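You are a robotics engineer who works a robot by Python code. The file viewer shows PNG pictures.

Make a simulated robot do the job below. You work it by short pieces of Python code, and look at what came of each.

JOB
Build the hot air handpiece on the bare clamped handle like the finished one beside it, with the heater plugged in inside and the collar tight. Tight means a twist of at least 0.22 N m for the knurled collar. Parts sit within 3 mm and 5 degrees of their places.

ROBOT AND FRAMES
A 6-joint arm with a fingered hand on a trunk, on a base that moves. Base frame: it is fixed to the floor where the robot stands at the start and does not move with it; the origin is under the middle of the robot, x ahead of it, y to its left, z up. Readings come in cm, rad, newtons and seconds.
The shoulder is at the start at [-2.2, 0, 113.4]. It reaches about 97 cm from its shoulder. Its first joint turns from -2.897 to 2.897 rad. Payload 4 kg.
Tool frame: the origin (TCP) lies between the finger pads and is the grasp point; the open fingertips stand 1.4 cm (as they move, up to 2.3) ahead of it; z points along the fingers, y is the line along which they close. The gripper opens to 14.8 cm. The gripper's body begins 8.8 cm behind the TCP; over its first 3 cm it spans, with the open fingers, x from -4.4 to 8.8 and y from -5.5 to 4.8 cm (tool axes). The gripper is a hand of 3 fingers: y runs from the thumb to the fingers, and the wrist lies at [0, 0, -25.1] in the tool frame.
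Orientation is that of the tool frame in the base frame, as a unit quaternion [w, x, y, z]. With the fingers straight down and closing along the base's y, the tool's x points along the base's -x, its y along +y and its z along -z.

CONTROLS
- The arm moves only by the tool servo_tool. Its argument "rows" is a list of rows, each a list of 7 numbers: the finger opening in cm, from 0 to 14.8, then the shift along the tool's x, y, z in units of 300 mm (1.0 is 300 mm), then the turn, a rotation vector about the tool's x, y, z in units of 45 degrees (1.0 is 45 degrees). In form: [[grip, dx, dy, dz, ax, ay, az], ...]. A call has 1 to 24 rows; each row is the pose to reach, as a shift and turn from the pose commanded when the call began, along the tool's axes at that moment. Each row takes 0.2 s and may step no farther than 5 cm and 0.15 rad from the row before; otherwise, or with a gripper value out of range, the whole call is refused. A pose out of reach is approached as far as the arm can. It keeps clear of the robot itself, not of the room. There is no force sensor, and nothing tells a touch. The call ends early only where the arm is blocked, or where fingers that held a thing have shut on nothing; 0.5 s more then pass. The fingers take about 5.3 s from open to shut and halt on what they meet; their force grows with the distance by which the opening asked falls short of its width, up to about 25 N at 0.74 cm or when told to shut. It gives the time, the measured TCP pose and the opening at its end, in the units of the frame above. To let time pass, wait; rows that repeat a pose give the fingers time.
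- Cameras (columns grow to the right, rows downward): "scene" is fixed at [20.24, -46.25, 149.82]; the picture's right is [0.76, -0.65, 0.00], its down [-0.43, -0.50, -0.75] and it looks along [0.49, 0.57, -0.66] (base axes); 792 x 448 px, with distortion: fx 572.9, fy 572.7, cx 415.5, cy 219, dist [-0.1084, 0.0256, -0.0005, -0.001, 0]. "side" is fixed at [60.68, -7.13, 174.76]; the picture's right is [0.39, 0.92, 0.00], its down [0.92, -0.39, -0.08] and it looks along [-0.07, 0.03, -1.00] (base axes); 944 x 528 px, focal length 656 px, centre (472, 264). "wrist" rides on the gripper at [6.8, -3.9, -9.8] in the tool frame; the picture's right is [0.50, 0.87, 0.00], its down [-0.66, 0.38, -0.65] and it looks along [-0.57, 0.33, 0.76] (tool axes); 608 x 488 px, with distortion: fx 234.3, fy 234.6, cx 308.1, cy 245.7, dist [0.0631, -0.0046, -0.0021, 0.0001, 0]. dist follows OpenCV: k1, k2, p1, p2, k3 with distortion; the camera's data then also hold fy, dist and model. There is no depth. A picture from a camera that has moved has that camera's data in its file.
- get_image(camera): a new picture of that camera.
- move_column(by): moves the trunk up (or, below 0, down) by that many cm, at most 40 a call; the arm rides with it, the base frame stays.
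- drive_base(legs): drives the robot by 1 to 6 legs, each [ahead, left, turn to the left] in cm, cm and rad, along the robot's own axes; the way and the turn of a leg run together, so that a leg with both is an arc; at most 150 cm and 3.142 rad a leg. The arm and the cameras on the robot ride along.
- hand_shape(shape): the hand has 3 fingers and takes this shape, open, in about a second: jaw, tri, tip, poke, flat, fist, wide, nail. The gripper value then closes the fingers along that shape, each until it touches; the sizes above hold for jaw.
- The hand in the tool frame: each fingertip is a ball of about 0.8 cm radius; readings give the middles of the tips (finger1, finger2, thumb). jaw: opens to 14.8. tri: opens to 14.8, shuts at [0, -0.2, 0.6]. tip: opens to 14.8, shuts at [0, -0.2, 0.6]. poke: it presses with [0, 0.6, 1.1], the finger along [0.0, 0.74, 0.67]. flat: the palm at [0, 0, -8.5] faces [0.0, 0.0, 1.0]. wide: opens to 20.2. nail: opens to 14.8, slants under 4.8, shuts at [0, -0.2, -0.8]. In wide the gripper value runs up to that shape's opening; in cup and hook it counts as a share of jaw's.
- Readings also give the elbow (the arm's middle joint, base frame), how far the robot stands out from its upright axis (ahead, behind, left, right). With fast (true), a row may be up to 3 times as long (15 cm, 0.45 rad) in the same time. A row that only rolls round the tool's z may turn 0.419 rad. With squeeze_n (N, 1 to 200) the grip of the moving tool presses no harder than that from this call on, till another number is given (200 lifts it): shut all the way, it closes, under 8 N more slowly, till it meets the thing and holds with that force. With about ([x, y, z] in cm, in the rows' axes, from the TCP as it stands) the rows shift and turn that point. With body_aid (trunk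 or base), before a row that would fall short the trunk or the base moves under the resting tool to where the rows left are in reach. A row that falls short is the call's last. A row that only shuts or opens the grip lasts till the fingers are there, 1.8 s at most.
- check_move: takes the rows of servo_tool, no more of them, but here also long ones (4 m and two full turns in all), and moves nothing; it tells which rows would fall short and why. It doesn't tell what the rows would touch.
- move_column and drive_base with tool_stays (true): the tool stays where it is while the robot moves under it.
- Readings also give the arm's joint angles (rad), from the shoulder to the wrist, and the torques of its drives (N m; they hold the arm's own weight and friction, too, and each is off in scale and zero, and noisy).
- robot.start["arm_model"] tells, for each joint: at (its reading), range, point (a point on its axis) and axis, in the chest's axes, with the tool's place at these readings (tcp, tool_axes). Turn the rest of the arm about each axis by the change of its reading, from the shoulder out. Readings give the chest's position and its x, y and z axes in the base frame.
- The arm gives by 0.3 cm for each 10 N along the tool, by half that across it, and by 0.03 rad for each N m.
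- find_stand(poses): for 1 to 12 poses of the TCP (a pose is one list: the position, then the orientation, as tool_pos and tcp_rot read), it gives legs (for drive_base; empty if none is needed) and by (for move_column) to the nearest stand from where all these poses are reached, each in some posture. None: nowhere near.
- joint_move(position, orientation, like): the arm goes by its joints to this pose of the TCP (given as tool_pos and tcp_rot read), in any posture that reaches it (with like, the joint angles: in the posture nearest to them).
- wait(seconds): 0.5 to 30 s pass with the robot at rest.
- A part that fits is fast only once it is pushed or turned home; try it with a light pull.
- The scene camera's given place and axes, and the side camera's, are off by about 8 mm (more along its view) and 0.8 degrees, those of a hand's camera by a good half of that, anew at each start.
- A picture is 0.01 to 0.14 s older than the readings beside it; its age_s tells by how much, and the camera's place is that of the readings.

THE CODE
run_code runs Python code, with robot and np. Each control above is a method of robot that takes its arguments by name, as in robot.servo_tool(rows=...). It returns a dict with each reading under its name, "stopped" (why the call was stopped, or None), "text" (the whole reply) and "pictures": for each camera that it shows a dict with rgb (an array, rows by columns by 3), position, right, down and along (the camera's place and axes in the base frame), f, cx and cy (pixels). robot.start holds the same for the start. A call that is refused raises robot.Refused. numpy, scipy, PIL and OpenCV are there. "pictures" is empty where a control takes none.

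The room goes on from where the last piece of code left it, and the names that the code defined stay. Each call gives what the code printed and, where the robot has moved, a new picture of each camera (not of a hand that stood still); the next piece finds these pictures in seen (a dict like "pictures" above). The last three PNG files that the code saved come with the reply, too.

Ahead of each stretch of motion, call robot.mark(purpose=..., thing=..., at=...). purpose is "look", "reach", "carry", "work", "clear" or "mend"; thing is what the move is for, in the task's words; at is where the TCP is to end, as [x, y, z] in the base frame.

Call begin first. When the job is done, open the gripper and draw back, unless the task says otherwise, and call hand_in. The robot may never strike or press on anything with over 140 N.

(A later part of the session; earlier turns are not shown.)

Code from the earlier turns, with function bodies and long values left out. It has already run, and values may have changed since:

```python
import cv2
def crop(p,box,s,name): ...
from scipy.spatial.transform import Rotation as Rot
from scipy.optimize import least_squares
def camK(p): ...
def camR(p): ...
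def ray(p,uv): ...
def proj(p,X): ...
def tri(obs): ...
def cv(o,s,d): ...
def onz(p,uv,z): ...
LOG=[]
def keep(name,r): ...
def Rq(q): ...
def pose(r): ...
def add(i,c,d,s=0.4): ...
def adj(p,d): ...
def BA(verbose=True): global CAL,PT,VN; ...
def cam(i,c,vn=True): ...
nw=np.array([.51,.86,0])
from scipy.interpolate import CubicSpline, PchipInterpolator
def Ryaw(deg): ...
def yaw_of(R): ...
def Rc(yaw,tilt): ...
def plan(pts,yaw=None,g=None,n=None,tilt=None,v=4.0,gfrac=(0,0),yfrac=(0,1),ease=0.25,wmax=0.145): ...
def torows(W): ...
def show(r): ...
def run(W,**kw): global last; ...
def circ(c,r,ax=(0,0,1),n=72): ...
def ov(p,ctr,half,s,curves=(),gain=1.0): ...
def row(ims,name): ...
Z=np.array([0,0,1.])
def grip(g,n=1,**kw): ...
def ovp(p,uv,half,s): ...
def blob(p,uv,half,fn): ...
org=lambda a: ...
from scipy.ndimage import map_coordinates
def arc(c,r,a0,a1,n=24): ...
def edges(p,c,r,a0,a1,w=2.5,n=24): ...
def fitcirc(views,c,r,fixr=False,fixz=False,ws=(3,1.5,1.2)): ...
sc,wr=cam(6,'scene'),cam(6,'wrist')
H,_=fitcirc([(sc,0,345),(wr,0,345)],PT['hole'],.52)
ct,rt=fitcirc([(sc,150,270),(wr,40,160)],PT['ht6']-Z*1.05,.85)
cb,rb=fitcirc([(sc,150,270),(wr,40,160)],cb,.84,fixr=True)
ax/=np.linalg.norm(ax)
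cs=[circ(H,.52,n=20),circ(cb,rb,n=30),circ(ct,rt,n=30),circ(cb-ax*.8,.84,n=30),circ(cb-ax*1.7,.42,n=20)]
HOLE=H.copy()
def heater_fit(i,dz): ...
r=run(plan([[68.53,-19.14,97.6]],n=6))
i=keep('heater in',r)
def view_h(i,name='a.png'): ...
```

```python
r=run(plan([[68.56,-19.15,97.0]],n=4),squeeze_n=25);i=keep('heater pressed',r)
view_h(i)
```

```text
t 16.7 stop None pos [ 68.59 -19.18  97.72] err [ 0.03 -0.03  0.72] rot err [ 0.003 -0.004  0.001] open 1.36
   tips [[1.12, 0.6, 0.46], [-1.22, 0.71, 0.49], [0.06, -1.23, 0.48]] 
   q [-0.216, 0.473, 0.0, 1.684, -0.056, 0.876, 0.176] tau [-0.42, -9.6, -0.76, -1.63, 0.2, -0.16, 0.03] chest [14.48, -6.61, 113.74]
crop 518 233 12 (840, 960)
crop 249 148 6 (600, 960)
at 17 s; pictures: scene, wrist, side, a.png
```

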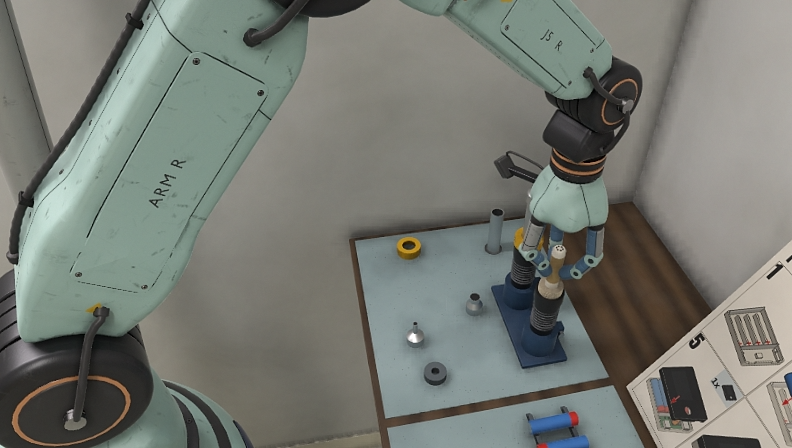

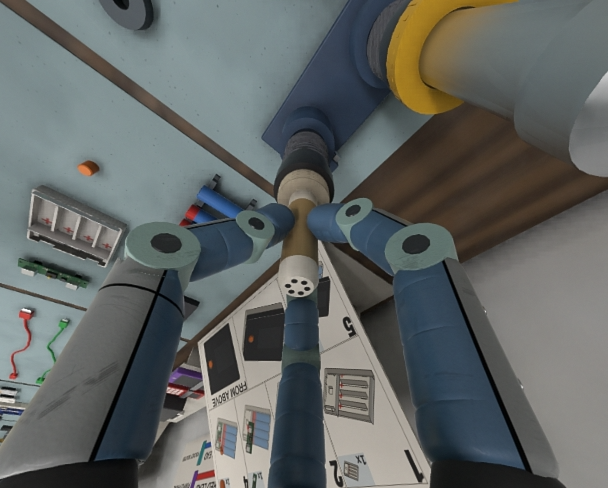

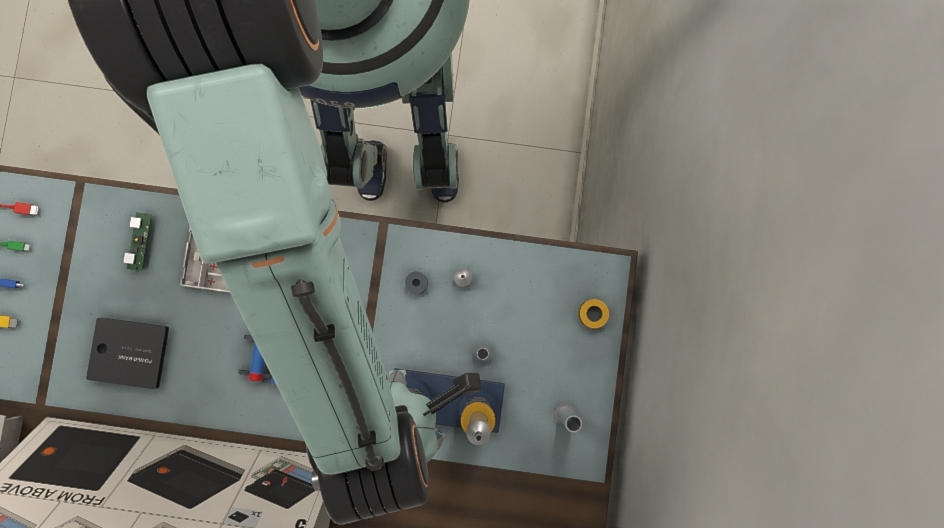

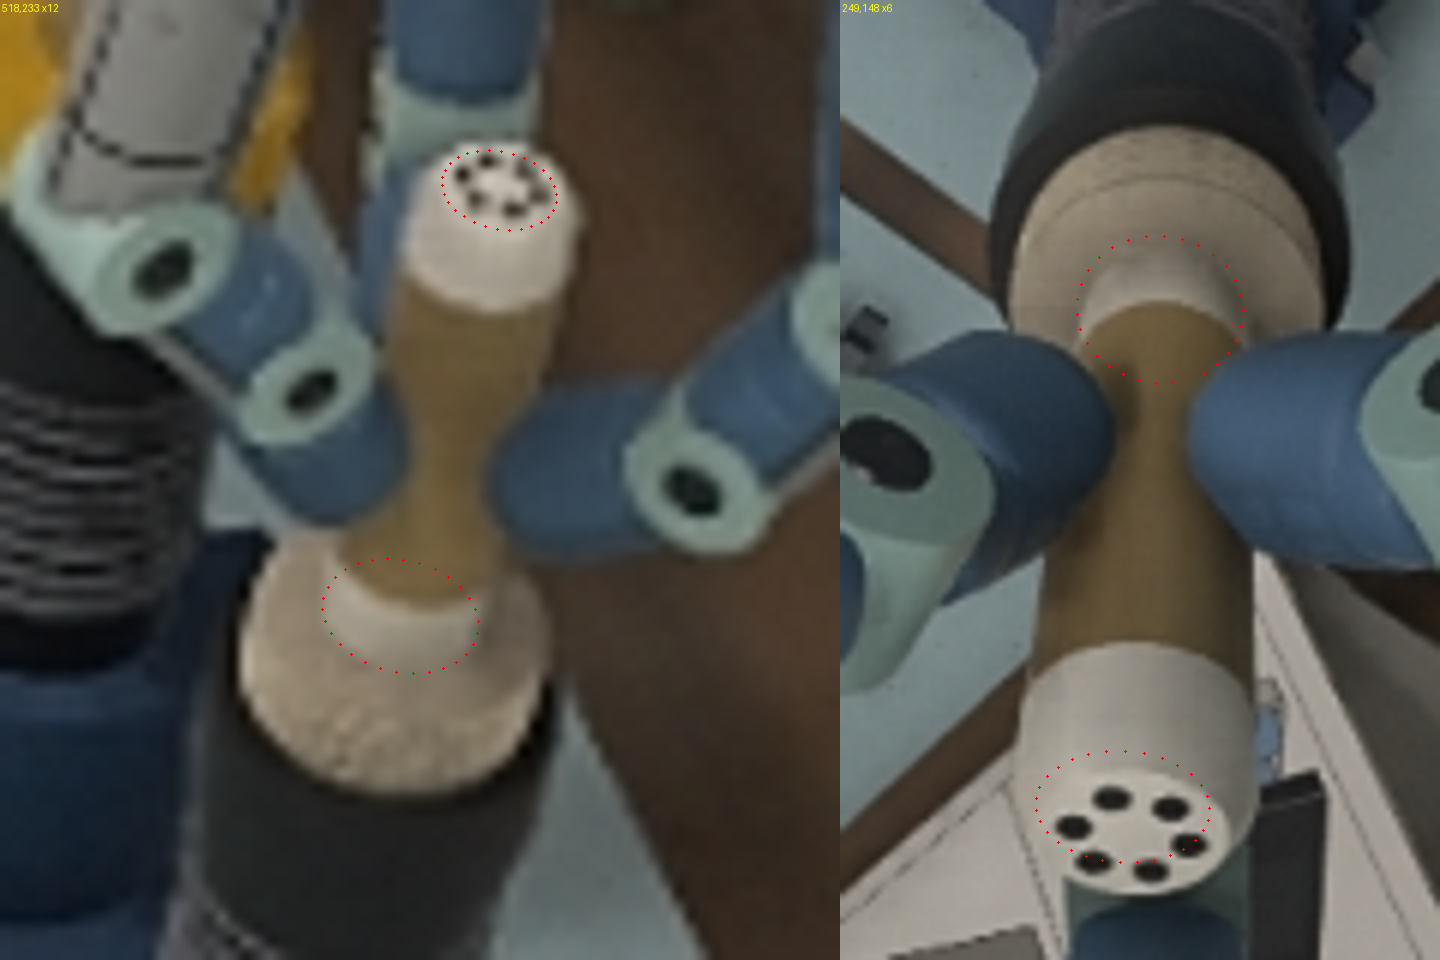

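```python
def shift(a,b,box):
    x0,y0,x1,y1=box
    A=cv2.cvtColor(a['rgb'],cv2.COLOR_RGB2GRAY).astype(np.float32);B=cv2.cvtColor(b['rgb'],cv2.COLOR_RGB2GRAY).astype(np.float32)
    M=np.array([[1,0,x0],[0,1,y0]],np.float32)
    cc,M=cv2.findTransformECC(A[y0:y1,x0:x1].copy(),B,M,cv2.MOTION_TRANSLATION,(3,100,1e-6),None,3)
    return M[:,2]-[x0,y0],round(cc,3)
i0=i
r=run(plan([[68.56,-19.15,96.75]],n=2));i=keep('heater pressed2',r)
print(shift(LOG[i0]['pics']['scene'],LOG[i]['pics']['scene'],(553,244,566,262)))
r=run(plan([[68.54,-19.15,98.0]],n=4));i=keep('heater pull',r)
print(shift(LOG[i0]['pics']['scene'],LOG[i]['pics']['scene'],(553,244,566,262)))
print('before',shift(LOG[i0]['pics']['scene'],LOG[i0-1]['pics']['scene'],(553,244,566,262)))
view_h(i)
```

```text
t 17.2 stop None pos [ 68.6  -19.17  97.69] err [ 0.04 -0.02  0.94] rot err [ 0.003 -0.004  0.001] open 1.38
   tips [[1.04, 0.56, 0.38], [-1.37, 0.62, 0.48], [0.06, -1.23, 0.48]] 
   q [-0.216, 0.475, 0.0, 1.682, -0.058, 0.874, 0.178] tau [-1.36, -6.52, -0.56, -1.04, 0.42, -0.5, 0.03] chest [14.45, -6.61, 113.74]
(array([-0.14,  0.09]), 0.988)
t 18.5 stop None pos [ 68.53 -19.25  97.83] err [-0.01 -0.1  -0.17] rot err [-0.     0.001  0.004] open 1.29
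   tips [[1.12, 0.62, 0.54], [-1.37, 0.62, 0.48], [-0.04, -1.29, 0.42]] 
   q [-0.216, 0.469, 0.0, 1.682, -0.056, 0.885, 0.175] tau [-0.31, -20.2, -0.49, -7.72, 0.0, 0.15, 0.03] chest [14.54, -6.46, 113.76]
(array([-0.067,  0.105]), 0.985)
before (array([-0.498, -1.219]), 0.978)
crop 518 233 12 (840, 960)
crop 253 151 6 (600, 960)
at 18 s; pictures: scene, wrist, side, a.png
```

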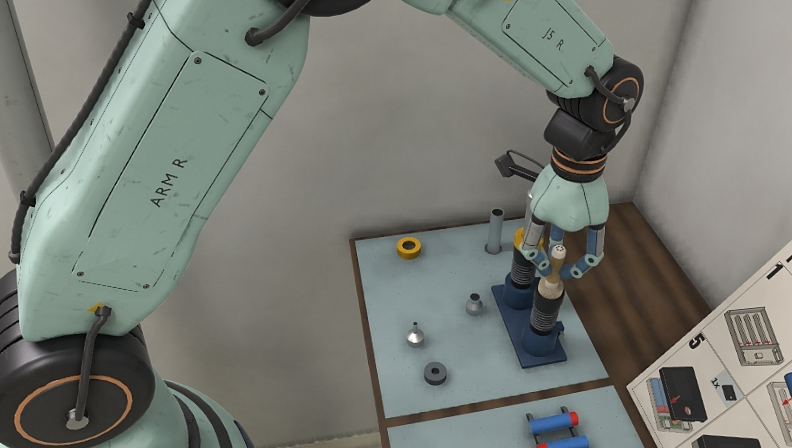

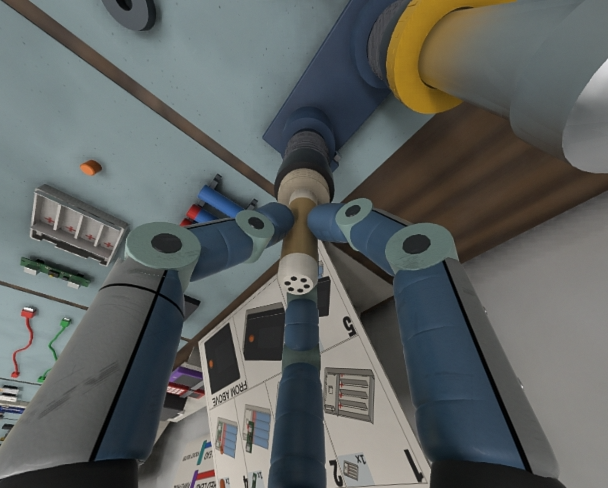

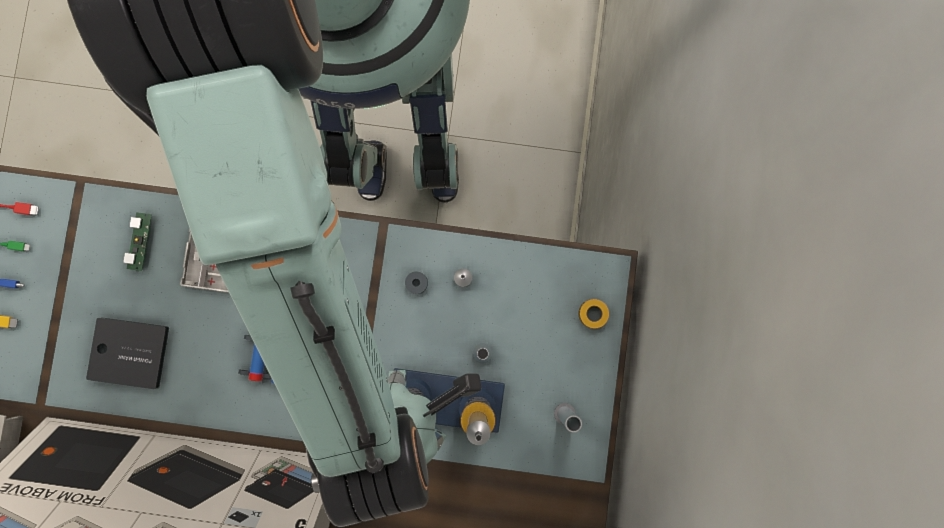

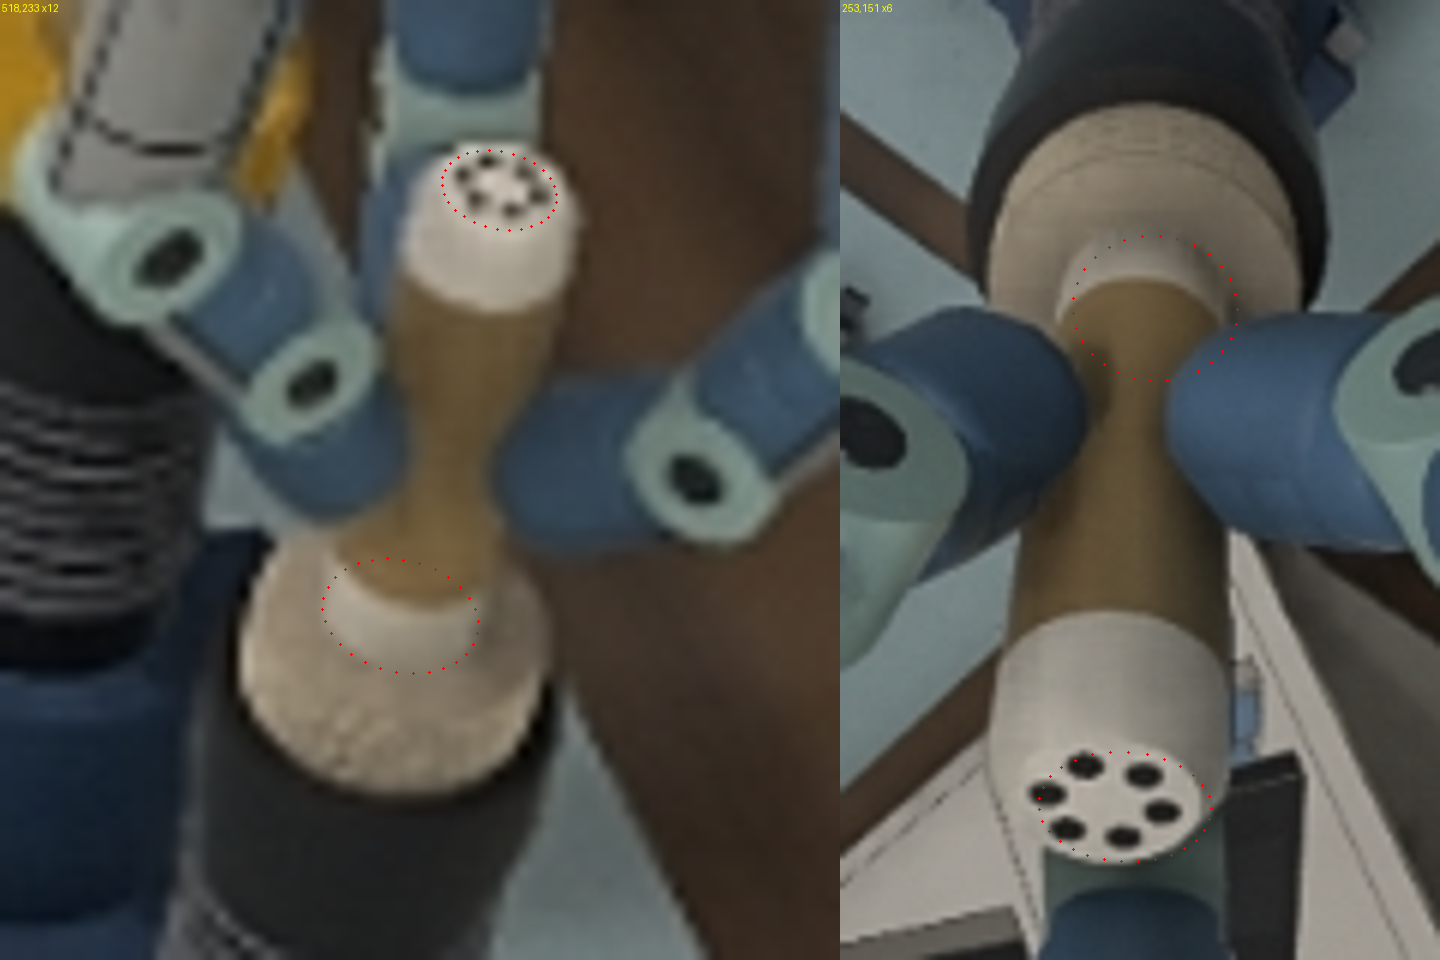

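```python
robot.mark(purpose='clear',thing='heater',at=[68.55,-19.15,103.5])
r=grip(3.2)
T=PT['tube']
W=plan([[68.56,-19.15,101],[68.7,-19.0,104.5],[70.6,-15.9,108.8],[75.5,-7,109],[78.7,-1.4,103],[T[0],T[1],97],[T[0],T[1],92.5]],yaw=-85,g=4.0,tilt=[0,0,0],n=18,yfrac=(.25,.85),gfrac=(0,.1))
print(robot.check_move(rows=torows(W))['text'])
for w in W: print(w[0],round(w[1]),np.linalg.norm((w[0]-PT['mtip'])[:2]).round(1))
```

```text
t 19.7 stop None pos [ 68.62 -19.2   98.03] err [ 0.08 -0.05  0.03] rot err [ 0.004 -0.002  0.001] open 3.11
   tips [[1.98, 1.17, 0.61], [-1.99, 1.11, 0.58], [-0.01, -2.44, 0.6]] 
   q [-0.216, 0.468, 0.0, 1.679, -0.056, 0.888, 0.175] tau [-0.51, -17.41, -0.48, -5.84, -0.01, -0.05, 0.01] chest [14.52, -6.45, 113.77]
every row is in reach
fingertips at the last pose, as now bent (base frame): [[80.1, 1.6, 91.9], [80.5, -2.4, 91.9], [76.7, -0.7, 91.9]]
[ 68.54  -19.15   98.362] -110 8.9
[ 68.545 -19.15   99.408] -110 8.9
[ 68.562 -19.15  101.14 ] -110 8.9
[ 68.643 -19.065 103.615] -110 8.8
[ 69.146 -18.313 106.51 ] -110 7.9
[ 70.405 -16.229 108.726] -109 5.4
[ 71.758 -13.858 108.893] -106 2.7
[ 73.34  -10.953 108.964] -103 0.6
[ 74.889  -8.1   108.997] -100 3.9
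[ 76.238  -5.7   108.63 ] -97 6.6
[ 77.576  -3.373 106.575] -94 9.3
[ 78.546  -1.681 103.794] -91 11.2
[ 78.945  -0.937 101.031] -88 12.1
[79.153 -0.538 97.946] -86 12.5
[79.168 -0.509 95.554] -85 12.6
[79.168 -0.509 93.852] -85 12.6
[79.168 -0.509 92.832] -85 12.6
[79.168 -0.509 92.5  ] -85 12.6
at 20 s; pictures: scene, wrist, side
```

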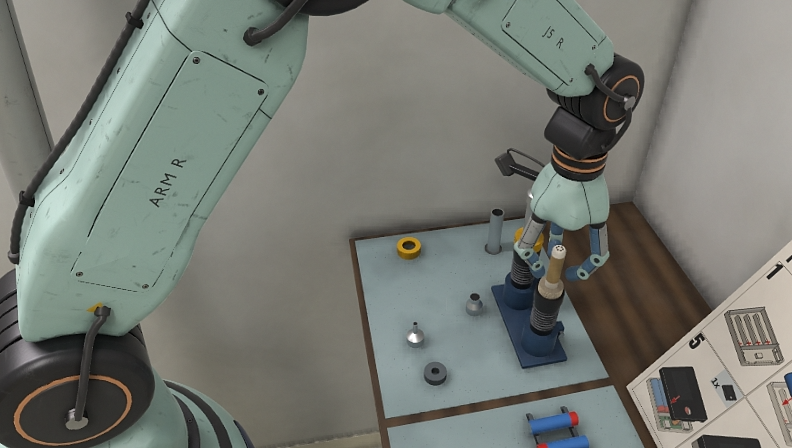

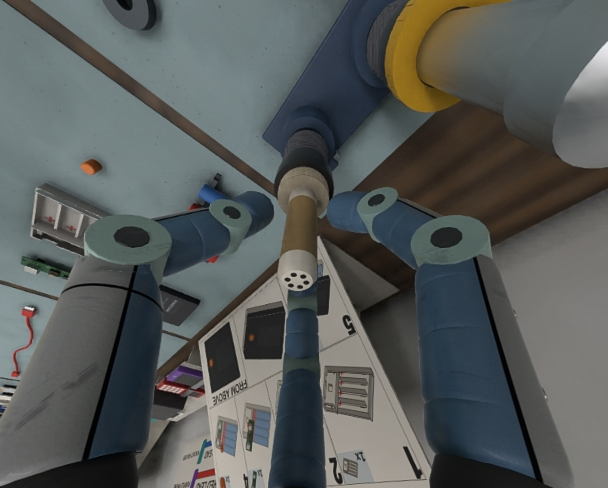

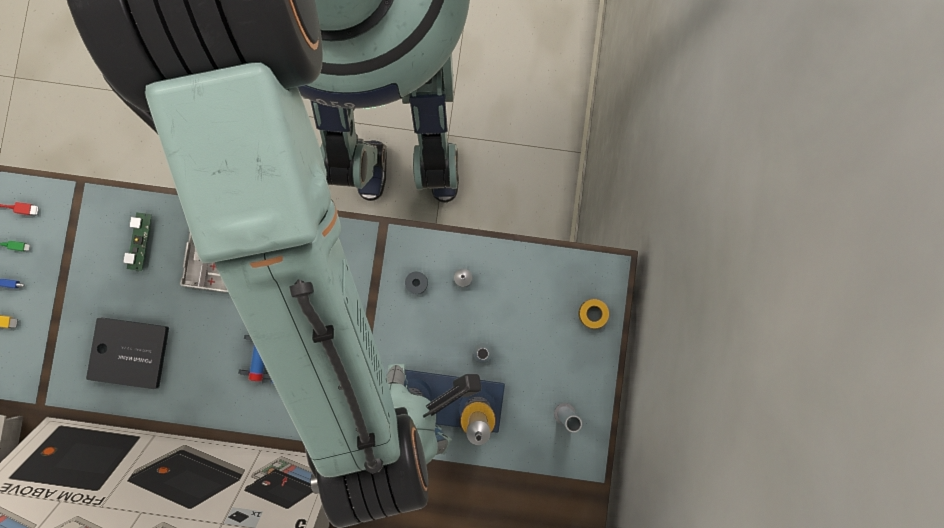

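```python
for uv in [(600,5),(571,238)]: print('wall foot',onz(cam(0,'side'),uv,0)@nw)
for uv in [(606,5),(578,238)]: print('skirt top',[round(onz(cam(0,'side'),uv,z)@nw,1) for z in (0,6,10)])
for uv in [(330,153),(520,40)]: print('skirt top wrist0',[round(onz(cam(0,'wrist'),uv,z)@nw,1) for z in (0,6,10)])
print('table corner',tri([(cam(0,'scene'),(349,239)),(cam(0,'side'),(637,251)),(cam(0,'wrist'),(326,270))])[0]@nw, tri([(cam(0,'scene'),(633,202)),(cam(1,'wrist'),(337.5,329.5)),(cam(0,'wrist'),(166.5,331))])[0]@nw)
robot.mark(purpose='reach',thing='steel tube',at=[79.2,-0.5,85.6])
r=run(W);i=keep('above tube',r)
cs=[circ(T,1.1,n=30),circ(T-Z*8.2,1.5,n=30)]
row([ov(cam(i,'scene'),T-Z*3,(40,45),9,cs),ov(cam(i,'wrist'),T-Z*3,(50,60),7,cs)],'a.png')
```

```text
wall foot 48.118312797855765
wall foot 48.42432083963585
skirt top [np.float64(49.8), np.float64(48.9), np.float64(48.3)]
skirt top [np.float64(50.3), np.float64(49.4), np.float64(48.8)]
skirt top wrist0 [np.float64(51.6), np.float64(49.4), np.float64(48.0)]
skirt top wrist0 [np.float64(51.1), np.float64(49.0), np.float64(47.6)]
table corner 47.557275083605944 47.73135776937054
t 23.5 stop None pos [79.19 -0.48 92.41] err [ 0.022  0.029 -0.09 ] rot err [-0.     0.003 -0.001] open 3.97
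   tips [[2.49, 1.39, 0.53], [-2.42, 1.41, 0.61], [0.04, -2.73, 0.51]] 
   q [-0.545, 0.791, 0.0, 1.269, -0.075, 0.977, 0.077] tau [-1.31, -22.61, -0.6, -6.01, -0.04, -0.09, 0.07] chest [14.53, -6.45, 113.77]
crop 455 180 9 (720, 810)
crop 253 117 7 (700, 840)
at 24 s; pictures: scene, wrist, side, a.png
```

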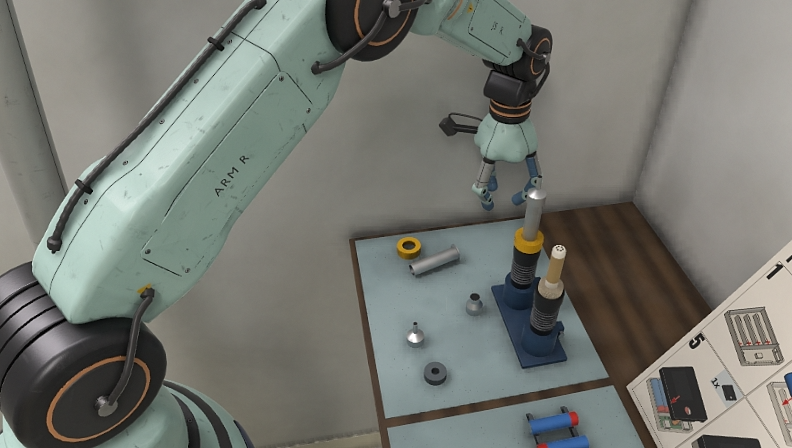

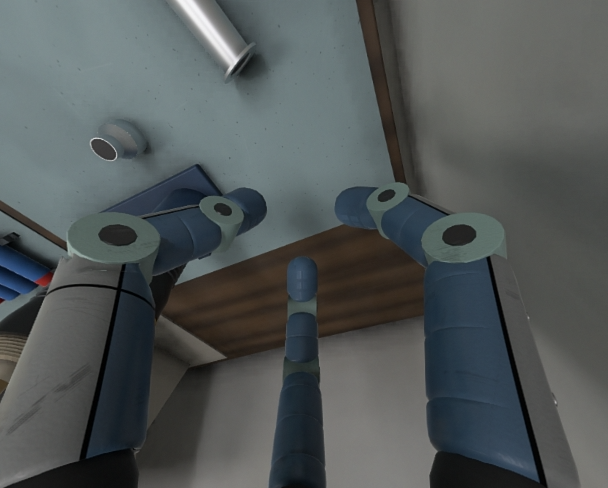

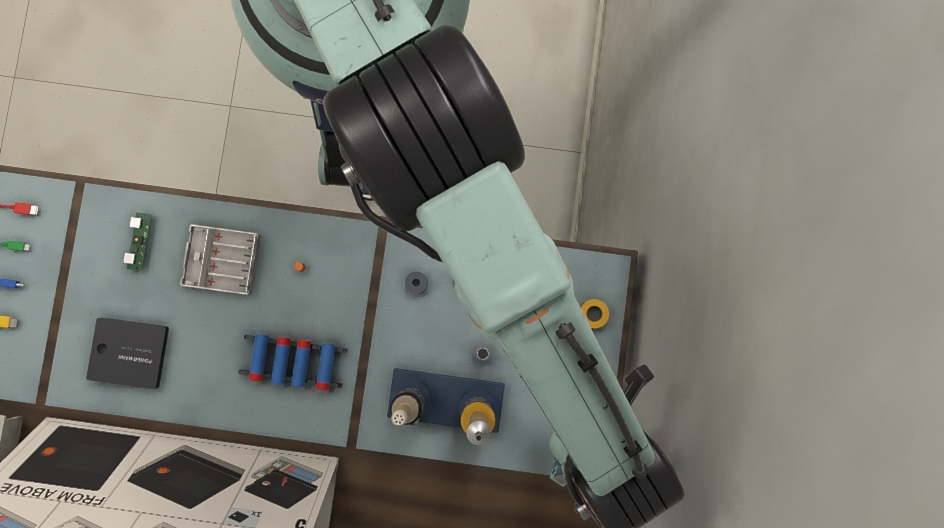

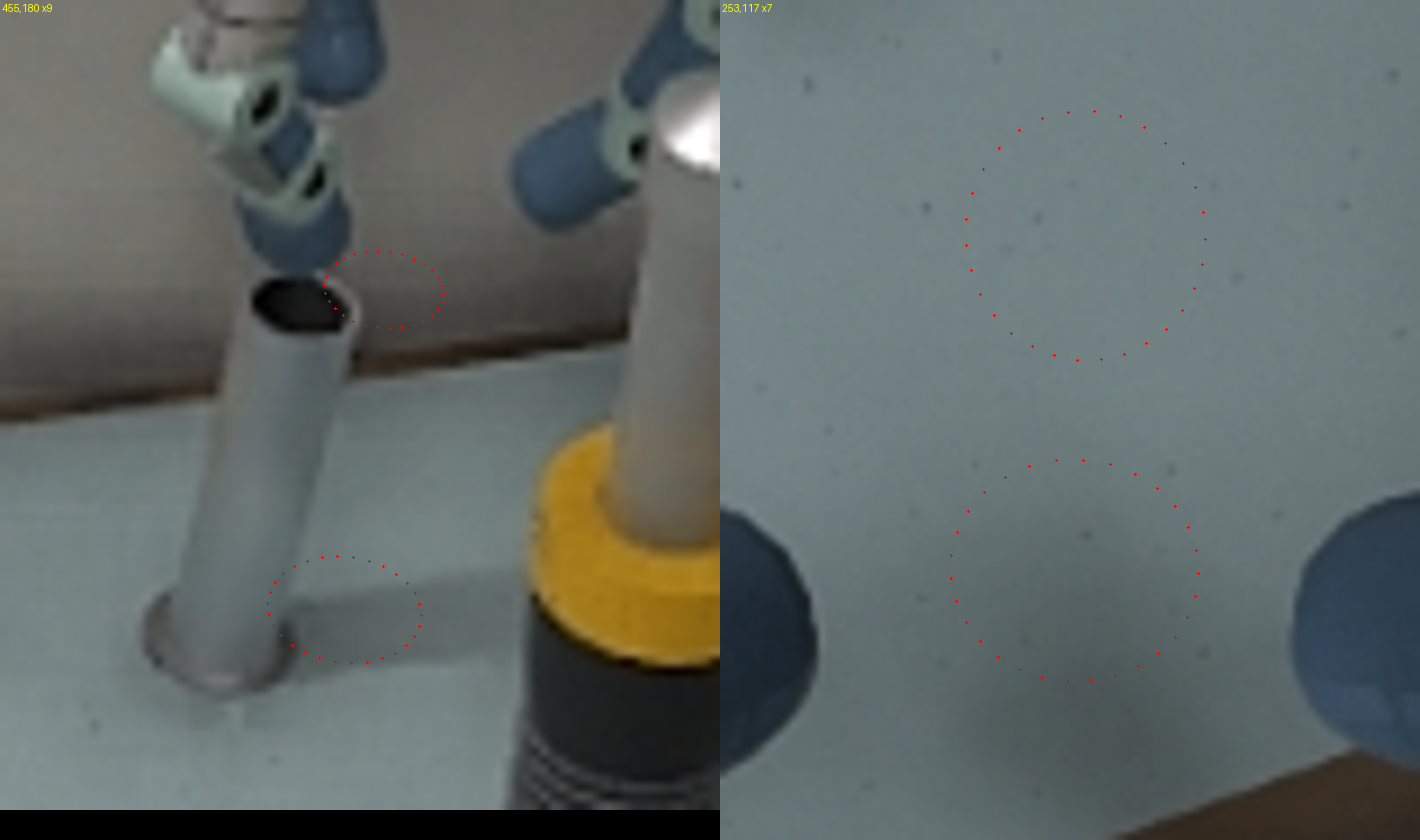

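```python
j=keep('tube lying',r);print(j)
row([ovp(LOG[j]['pics']['scene'],(428,258),45,9),ovp(LOG[j]['pics']['wrist'],(212,45),55,7)],'a.png')
row([ovp(LOG[0]['pics']['scene'],(428,258),45,9),ovp(seen['scene'],(428,258),45,9)],'b.png')
print(shift(LOG[0]['pics']['scene'],LOG[j]['pics']['scene'],(394,234,424,258)))
print(shift(seen['scene'],LOG[j]['pics']['scene'],(405,258,440,280)))
```

```text
13
crop 383 213 9 (810, 810)
crop 157 -10 7 (770, 770)
crop 383 213 9 (810, 810)
crop 383 213 9 (810, 810)
(array([0.017, 0.004]), 0.988)
(array([0.004, 0.013]), 0.999)
at 24 s; pictures: a.png, b.png
```

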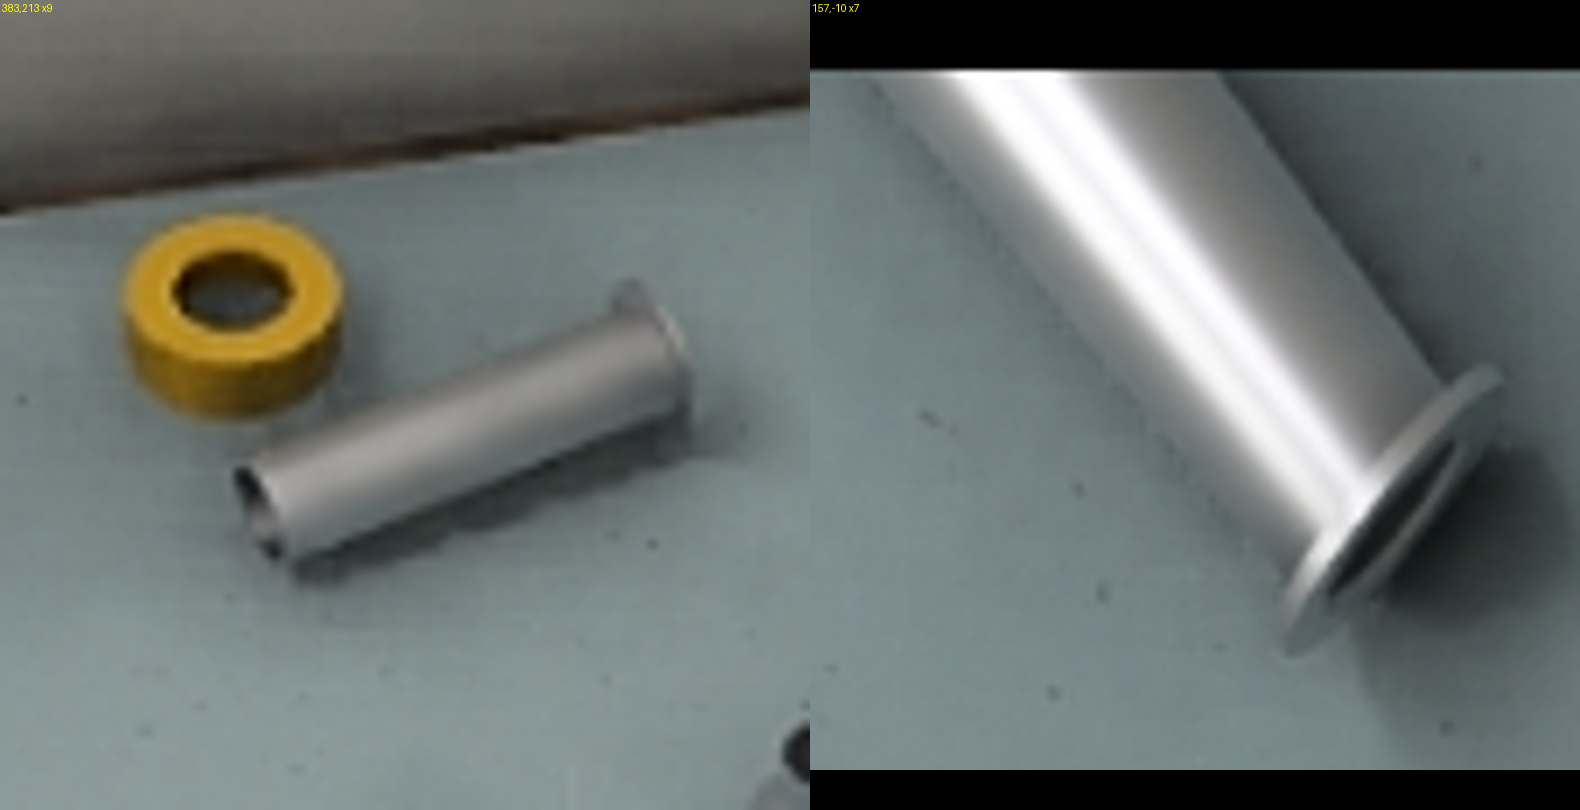

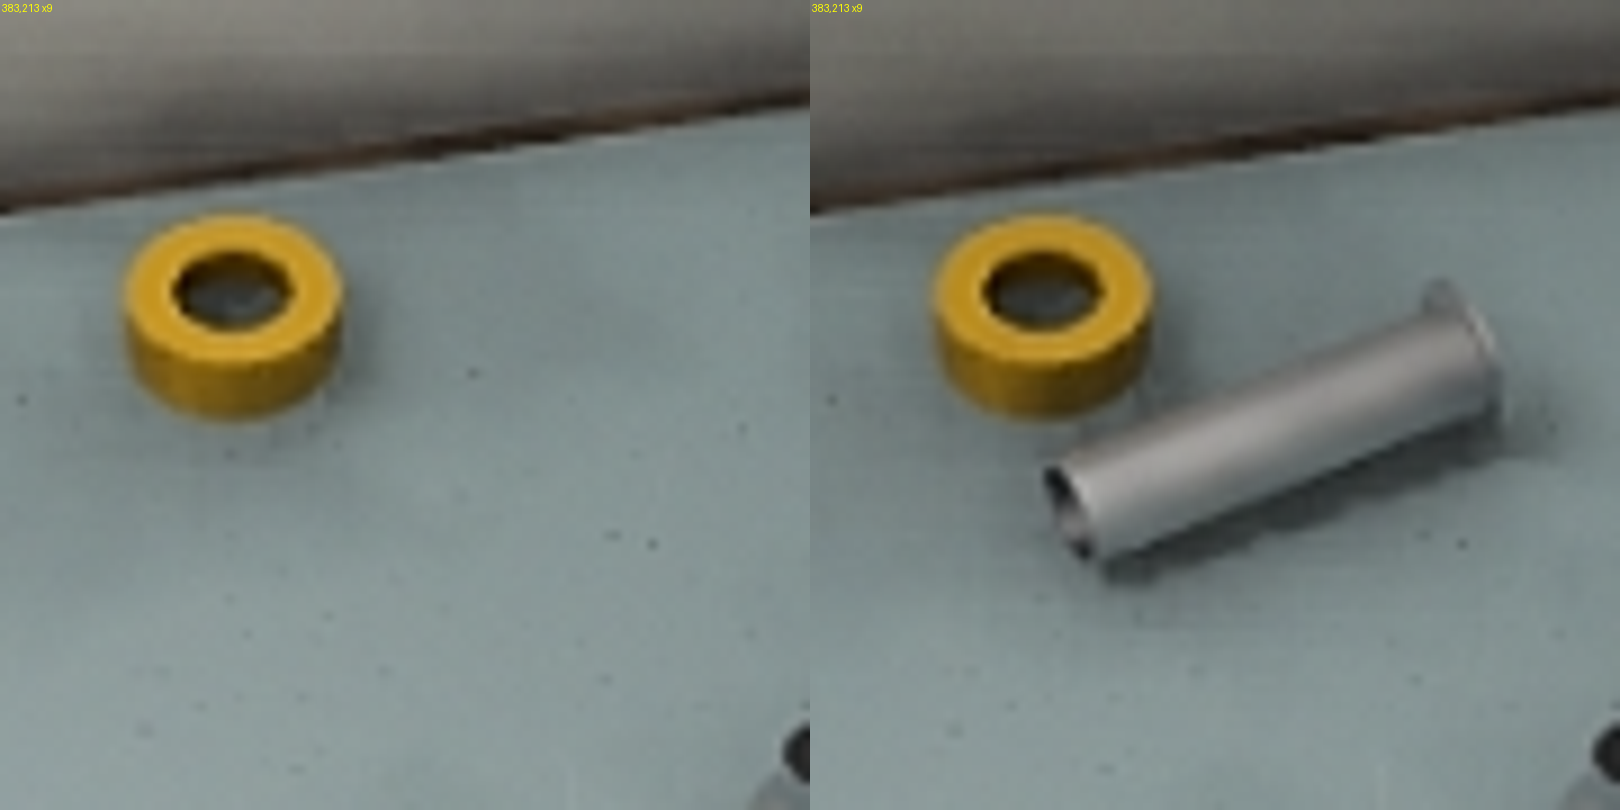

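```python
sc,wr=cam(13,'scene'),cam(13,'wrist')
a=cv((383,213),9,dict(top=(258,513),fl=(652,355)));b=cv((157,-10),7,dict(fl=(1395-810,510)))
TZ=80.2
print(tri([(sc,a['fl']),(wr,b['fl'])]))
Tt=onz(sc,a['top'],TZ+1.1);Tf=onz(sc,a['fl'],TZ+1.5);print(Tt,Tf,onz(wr,b['fl'],TZ+1.5),np.linalg.norm(Tf-Tt),np.degrees(np.arctan2(*(Tf-Tt)[[1,0]])))
s0,d0=cam(0,'scene'),cam(0,'side')
print('tube top outer');fitcirc([(s0,0,345),(d0,0,345)],T,.93,ws=(1,.8,.8))
print('flange');fitcirc([(s0,120,300)],np.r_[T[:2],80.35],1.5,fixz=True,ws=(1.5,1,1))
print('collar');fitcirc([(s0,-40,130),(d0,0,345)],PT['col'],2.1,ws=(1.5,1,1));fitcirc([(s0,0,345),(d0,0,345)],PT['col'],1.15,ws=(1.5,1,1))
ax=(Tf-Tt)/np.linalg.norm(Tf-Tt)
cs=[circ(Tt,1.1,ax,24),circ(Tf,1.5,ax,30),circ((Tt+Tf)/2,1.1,ax,24)]
row([ov(sc,(Tt+Tf)/2,45,8,cs),ov(wr,Tf,55,6,cs)],'a.png')
cs=[circ(T,1.1,n=30),circ(T,.95,n=30),circ(np.r_[T[:2],80.2],1.5,n=30),circ(PT['col'],2.1,n=40),circ(PT['col'],1.15,n=30),circ(np.r_[PT['col'][:2],80.0],2.1,n=40)]
row([ov(s0,T-4*Z,(20,30),10,cs),ov(d0,T-4*Z,(20,30),10,cs),ov(s0,PT['col'],(20,30),10,cs),ov(d0,PT['col'],(20,30),10,cs)],'b.png')
AM=robot.start['arm_model']
def fk(q,rr=None,allp=False):
    rr=rr or last
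    R=np.eye(3);t=np.zeros(3);pts=[]
    for k in range(7):
        ax=np.array(AM['axis'][k]);p=np.array(AM['point'][k]);pts.append(R@p+t)
        if np.linalg.norm(ax)<.5: continue
        Rk=Rot.from_rotvec(ax/np.linalg.norm(ax)*(q[k]-AM['at'][k])).as_matrix()
        t=t+R@(p-Rk@p);R=R@Rk
    C=np.array(rr['chest axes']).T;c=np.array(rr['chest position'])
    out=c+C@(R@np.array(AM['tcp'])+t),C@R@np.array(AM['tool_axes']).T
    return out+([c+C@p for p in pts],) if allp else out
print(fk(last['joint angles']),pose(last))
def ik(p,R,q0):
    idx=[0,1,3,4,5,6];rg=np.array(AM['range'])[idx]
    def f(x):
        q=np.zeros(7);q[idx]=x;a,B=fk(q);return np.r_[a-p,20*Rot.from_matrix(B@R.T).as_rotvec()]
    s=least_squares(f,np.clip(np.array(q0)[idx],rg[:,0]+1e-3,rg[:,1]-1e-3),bounds=(rg[:,0],rg[:,1]));q=np.zeros(7);q[idx]=s.x;return q,np.linalg.norm(s.fun)
```

```text
(array([72.367,  2.088, 81.693]), [array([0.3, 0. ]), array([-0.3, -1. ])])
[64.263  4.243 81.3  ] [72.328  2.116 81.7  ] [72.401  2.056 81.7  ] 8.350044368359098 -14.77293943211332
tube top outer
circle [79.186 -0.51  88.481] 0.896 med res 0.1
flange
circle [78.934 -0.712 80.35 ] 1.495 med res 0.09
collar
circle [67.649  8.853 81.552] 2.068 med res 0.08
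circle [67.662  8.843 81.519] 1.118 med res 0.09
crop 388 215 8 (720, 720)
crop 184 5 6 (660, 660)
crop 474 199 10 (400, 600)
crop 548 388 10 (400, 600)
crop 388 214 10 (400, 600)
crop 573 283 10 (400, 600)
(array([79.194, -0.379, 92.47 ]), array([[-0.085,  0.996, -0.001],
       [ 0.996,  0.085,  0.002],
       [ 0.002, -0.   , -1.   ]])) (array([79.19, -0.48, 92.41]), array([[-0.086,  0.996, -0.003],
       [ 0.996,  0.086, -0.   ],
       [ 0.   , -0.003, -1.   ]]))
at 24 s; pictures: a.png, b.png
```

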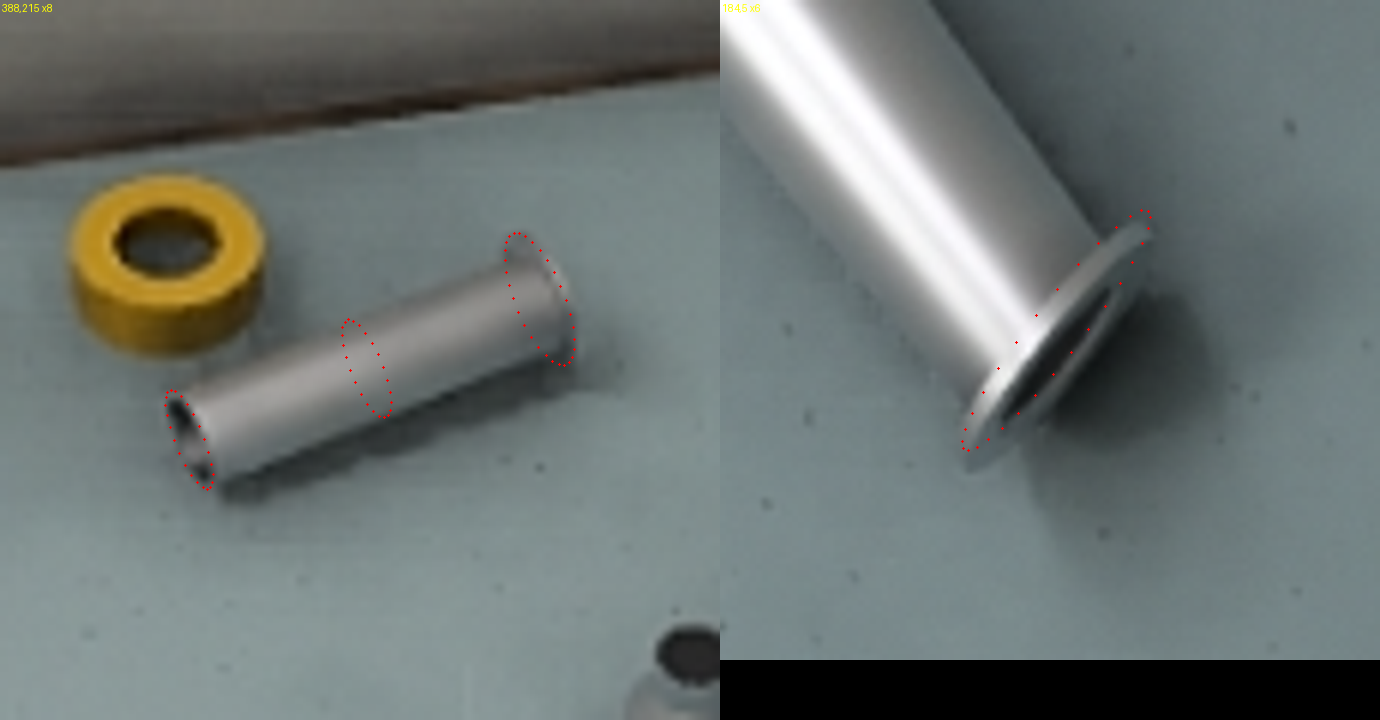

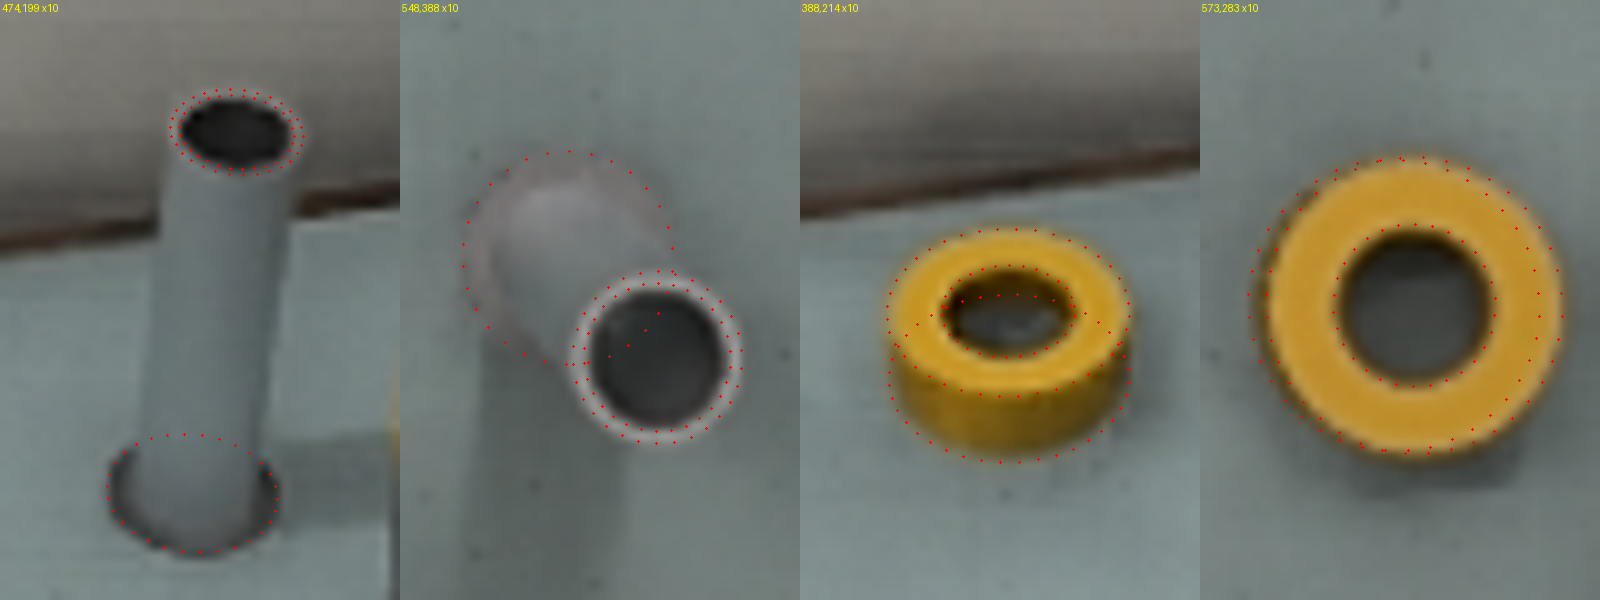

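```python
TZ=80.0
Tt=onz(sc,a['top'],TZ+1.1);Tf=(onz(sc,a['fl'],TZ+1.5)+onz(wr,b['fl'],TZ+1.5))/2;print(Tt,Tf,np.degrees(np.arctan2(*(Tf-Tt)[[1,0]])))
eu=np.array([-.5,np.sqrt(.75),0]);ev=np.array([np.sqrt(.75),.5,0])
def Rgrip(u,z):
    u=np.array(u,float);u/=np.linalg.norm(u);z=np.array(z,float);z-=u*(z@u);z/=np.linalg.norm(z)
    return np.c_[u,np.cross(u,z),z]@np.c_[eu,ev,Z].T
Rg=Rgrip(Tf-Tt,-Z);print(yaw_of(Rg))
pg=(Tt+Tf)/2+Rg@(0.1*eu-0.6*ev-0.55*Z);print(pg)
qg,e=ik(pg,Rg,last['joint angles']);print(qg,e)
for phi in (-10,15,30,45,60,75):
    Rp=Rgrip(-Z,[np.cos(np.radians(phi)),np.sin(np.radians(phi)),0])
    pp=np.r_[HOLE[:2],107]-Rp@(.6*ev+.6*Z)
    rv=Rot.from_matrix(Rp@Rg.T).as_rotvec();q=qg;print('phi',phi,np.linalg.norm(rv))
    sp=PchipInterpolator([0,.5,1],[pg+Z*12,[58,-8,105],pp])
    for s in np.linspace(0,1,21):
        q,e=ik(sp(s),Rot.from_rotvec(rv*s).as_matrix()@Rg,q)
        if round(s*20)%5==0: print('  ',q,round(e,2))
    q,e=ik(pp-9*Z,Rp,q);print('  low',q,round(e,2),fk(q,allp=True)[2][3],fk(q,allp=True)[2][5])
print('board',tri([(s0,(627,387)),(d0,(337,457))]), onz(d0,(330,527),90))
```

```text
[64.389  4.388 81.1  ] [72.425  2.137 81.5  ] -15.645891732050927
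-75.67434994570425
[68.316  2.665 81.854]
[-0.626  0.754  0.     1.773 -0.205  0.48   0.13 ] 2.7900031585829806e-12
phi -10 3.073617609033469
   [-0.643  0.518  0.     1.778 -0.149  0.709  0.077] 0.0
   [-0.276  0.149  0.     2.255  0.92   0.577 -0.623] 0.0
   [ 0.112  0.115  0.     2.537  1.661  0.964 -1.049] 0.0
   [ 0.228  0.378  0.     2.566  2.061  1.396 -0.952] 2.58
   [-0.062  0.498  0.     2.561  2.862  1.61  -0.542] 2.02
  low [-0.066  0.824  0.     2.46   2.862  1.831 -0.604] 1.9 [ 47.782 -19.163 132.16 ] [ 42.771 -17.02   97.822]
phi 15 2.774878038467898
   [-0.643  0.518  0.     1.778 -0.149  0.709  0.077] 0.0
   [-0.281  0.201  0.     2.146  0.713  0.71  -0.462] 0.0
   [ 0.113  0.176  0.     2.337  1.266  1.033 -0.74 ] 0.0
   [ 0.296  0.354  0.     2.432  1.686  1.335 -0.727] 0.0
   [ 0.167  0.517  0.     2.43   2.293  1.538 -0.455] 0.0
  low [ 0.161  0.807  0.     2.339  2.294  1.67  -0.605] 0.0 [ 44.442 -25.055 132.754] [ 43.558 -25.32   97.999]
phi 30 2.5997282432310382
   [-0.643  0.518  0.     1.778 -0.149  0.709  0.077] 0.0
   [-0.291  0.232  0.     2.084  0.619  0.785 -0.397] 0.0
   [ 0.091  0.223  0.     2.219  1.083  1.102 -0.606] 0.0
   [ 0.301  0.396  0.     2.264  1.436  1.37  -0.56 ] 0.0
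   [ 0.269  0.563  0.     2.252  1.929  1.529 -0.319] 0.0
  low [ 0.261  0.82   0.     2.17   1.938  1.589 -0.483] 0.0 [ 42.88  -27.626 132.402] [ 45.977 -31.572  97.999]
phi 45 2.4299749630616763
   [-0.643  0.518  0.     1.778 -0.149  0.709  0.077] 0.0
   [-0.305  0.262  0.     2.025  0.538  0.855 -0.348] 0.0
   [ 0.059  0.272  0.     2.104  0.93   1.18  -0.504] 0.0
   [ 0.279  0.453  0.     2.091  1.229  1.443 -0.425] 0.0
   [ 0.307  0.635  0.     2.035  1.64   1.585 -0.169] 0.0
  low [ 0.299  0.862  0.     1.958  1.644  1.593 -0.319] 0.0 [ 42.697 -29.039 131.064] [ 49.931 -36.984  97.999]
phi 60 2.2678488589470978
   [-0.643  0.518  0.     1.778 -0.149  0.709  0.077] 0.0
   [-0.322  0.291  0.     1.97   0.466  0.919 -0.31 ] 0.0
   [ 0.02   0.322  0.     1.993  0.799  1.263 -0.427] 0.0
   [ 0.238  0.518  0.     1.917  1.057  1.54  -0.322] 0.0
   [ 0.3    0.727  0.     1.791  1.416  1.697 -0.032] 0.0
  low [ 0.294  0.931  0.     1.716  1.407  1.673 -0.159] 0.0 [ 43.608 -29.728 128.726] [ 55.152 -41.189  97.999]
phi 75 2.115975897723508
   [-0.643  0.518  0.     1.778 -0.149  0.709  0.077] 0.0
   [-0.342  0.318  0.     1.919  0.401  0.979 -0.281] 0.0
   [-0.025  0.371  0.     1.889  0.682  1.346 -0.371] 0.0
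   [ 0.185  0.588  0.     1.745  0.909  1.653 -0.249] 0.0
   [0.266 0.836 0.    1.524 1.248 1.85  0.086] 0.0
  low [ 0.261  1.025  0.     1.445  1.224  1.811 -0.021] 0.0 [ 45.229 -29.782 125.417] [ 61.282 -43.899  97.999]
board (array([ 72.34 , -32.696,  80.418]), [array([-0.5,  0. ]), array([-0.3,  0.4])]) [ 78.84  -34.089  90.   ]
at 24 s; pictures: none, as the robot has not moved
```

```python
def yt(R):
    y=yaw_of(R);return y,Rot.from_matrix(R@Ryaw(y).T).as_rotvec()
pg=(Tt+Tf)/2+Rg@(0.3*eu-0.68*ev-0.55*Z)
yg,tg=yt(Rg)
robot.mark(purpose='mend',thing='steel tube',at=[float(x) for x in pg])
r=run(plan([[72,1.6,91],pg+Z*4.5],yaw=yg,tilt=tg,g=5.1,n=7));i=keep('above lying tube',r)
def tube_ov(i,A,B,name='a.png',cams=('scene','wrist')):
    ax=(B-A)/np.linalg.norm(B-A)
    cs=[circ(A,1.1,ax,24),circ(B,1.5,ax,30),circ((A+B)/2,1.1,ax,24)]
    row([ov(cam(i,c),(A+B)/2,*((45,8) if c!='wrist' else (110,4)),cs) for c in cams],name)
tube_ov(i,Tt,Tf)
```

```text
t 25.9 stop None pos [68.31  2.63 86.32] err [-0.176  0.096 -0.044] rot err [-0.003  0.003  0.   ] open 5.11
   tips [[2.89, 1.64, 0.57], [-2.92, 1.64, 0.54], [0.01, -3.29, 0.6]] 
   q [-0.632, 0.661, 0.0, 1.785, -0.182, 0.562, 0.106] tau [-1.22, -18.47, -0.55, -5.12, 0.08, -0.03, 0.03] chest [14.52, -6.46, 113.77]
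crop 388 215 8 (720, 720)
crop 198 69 4 (880, 880)
at 26 s; pictures: scene, wrist, side, a.png
```

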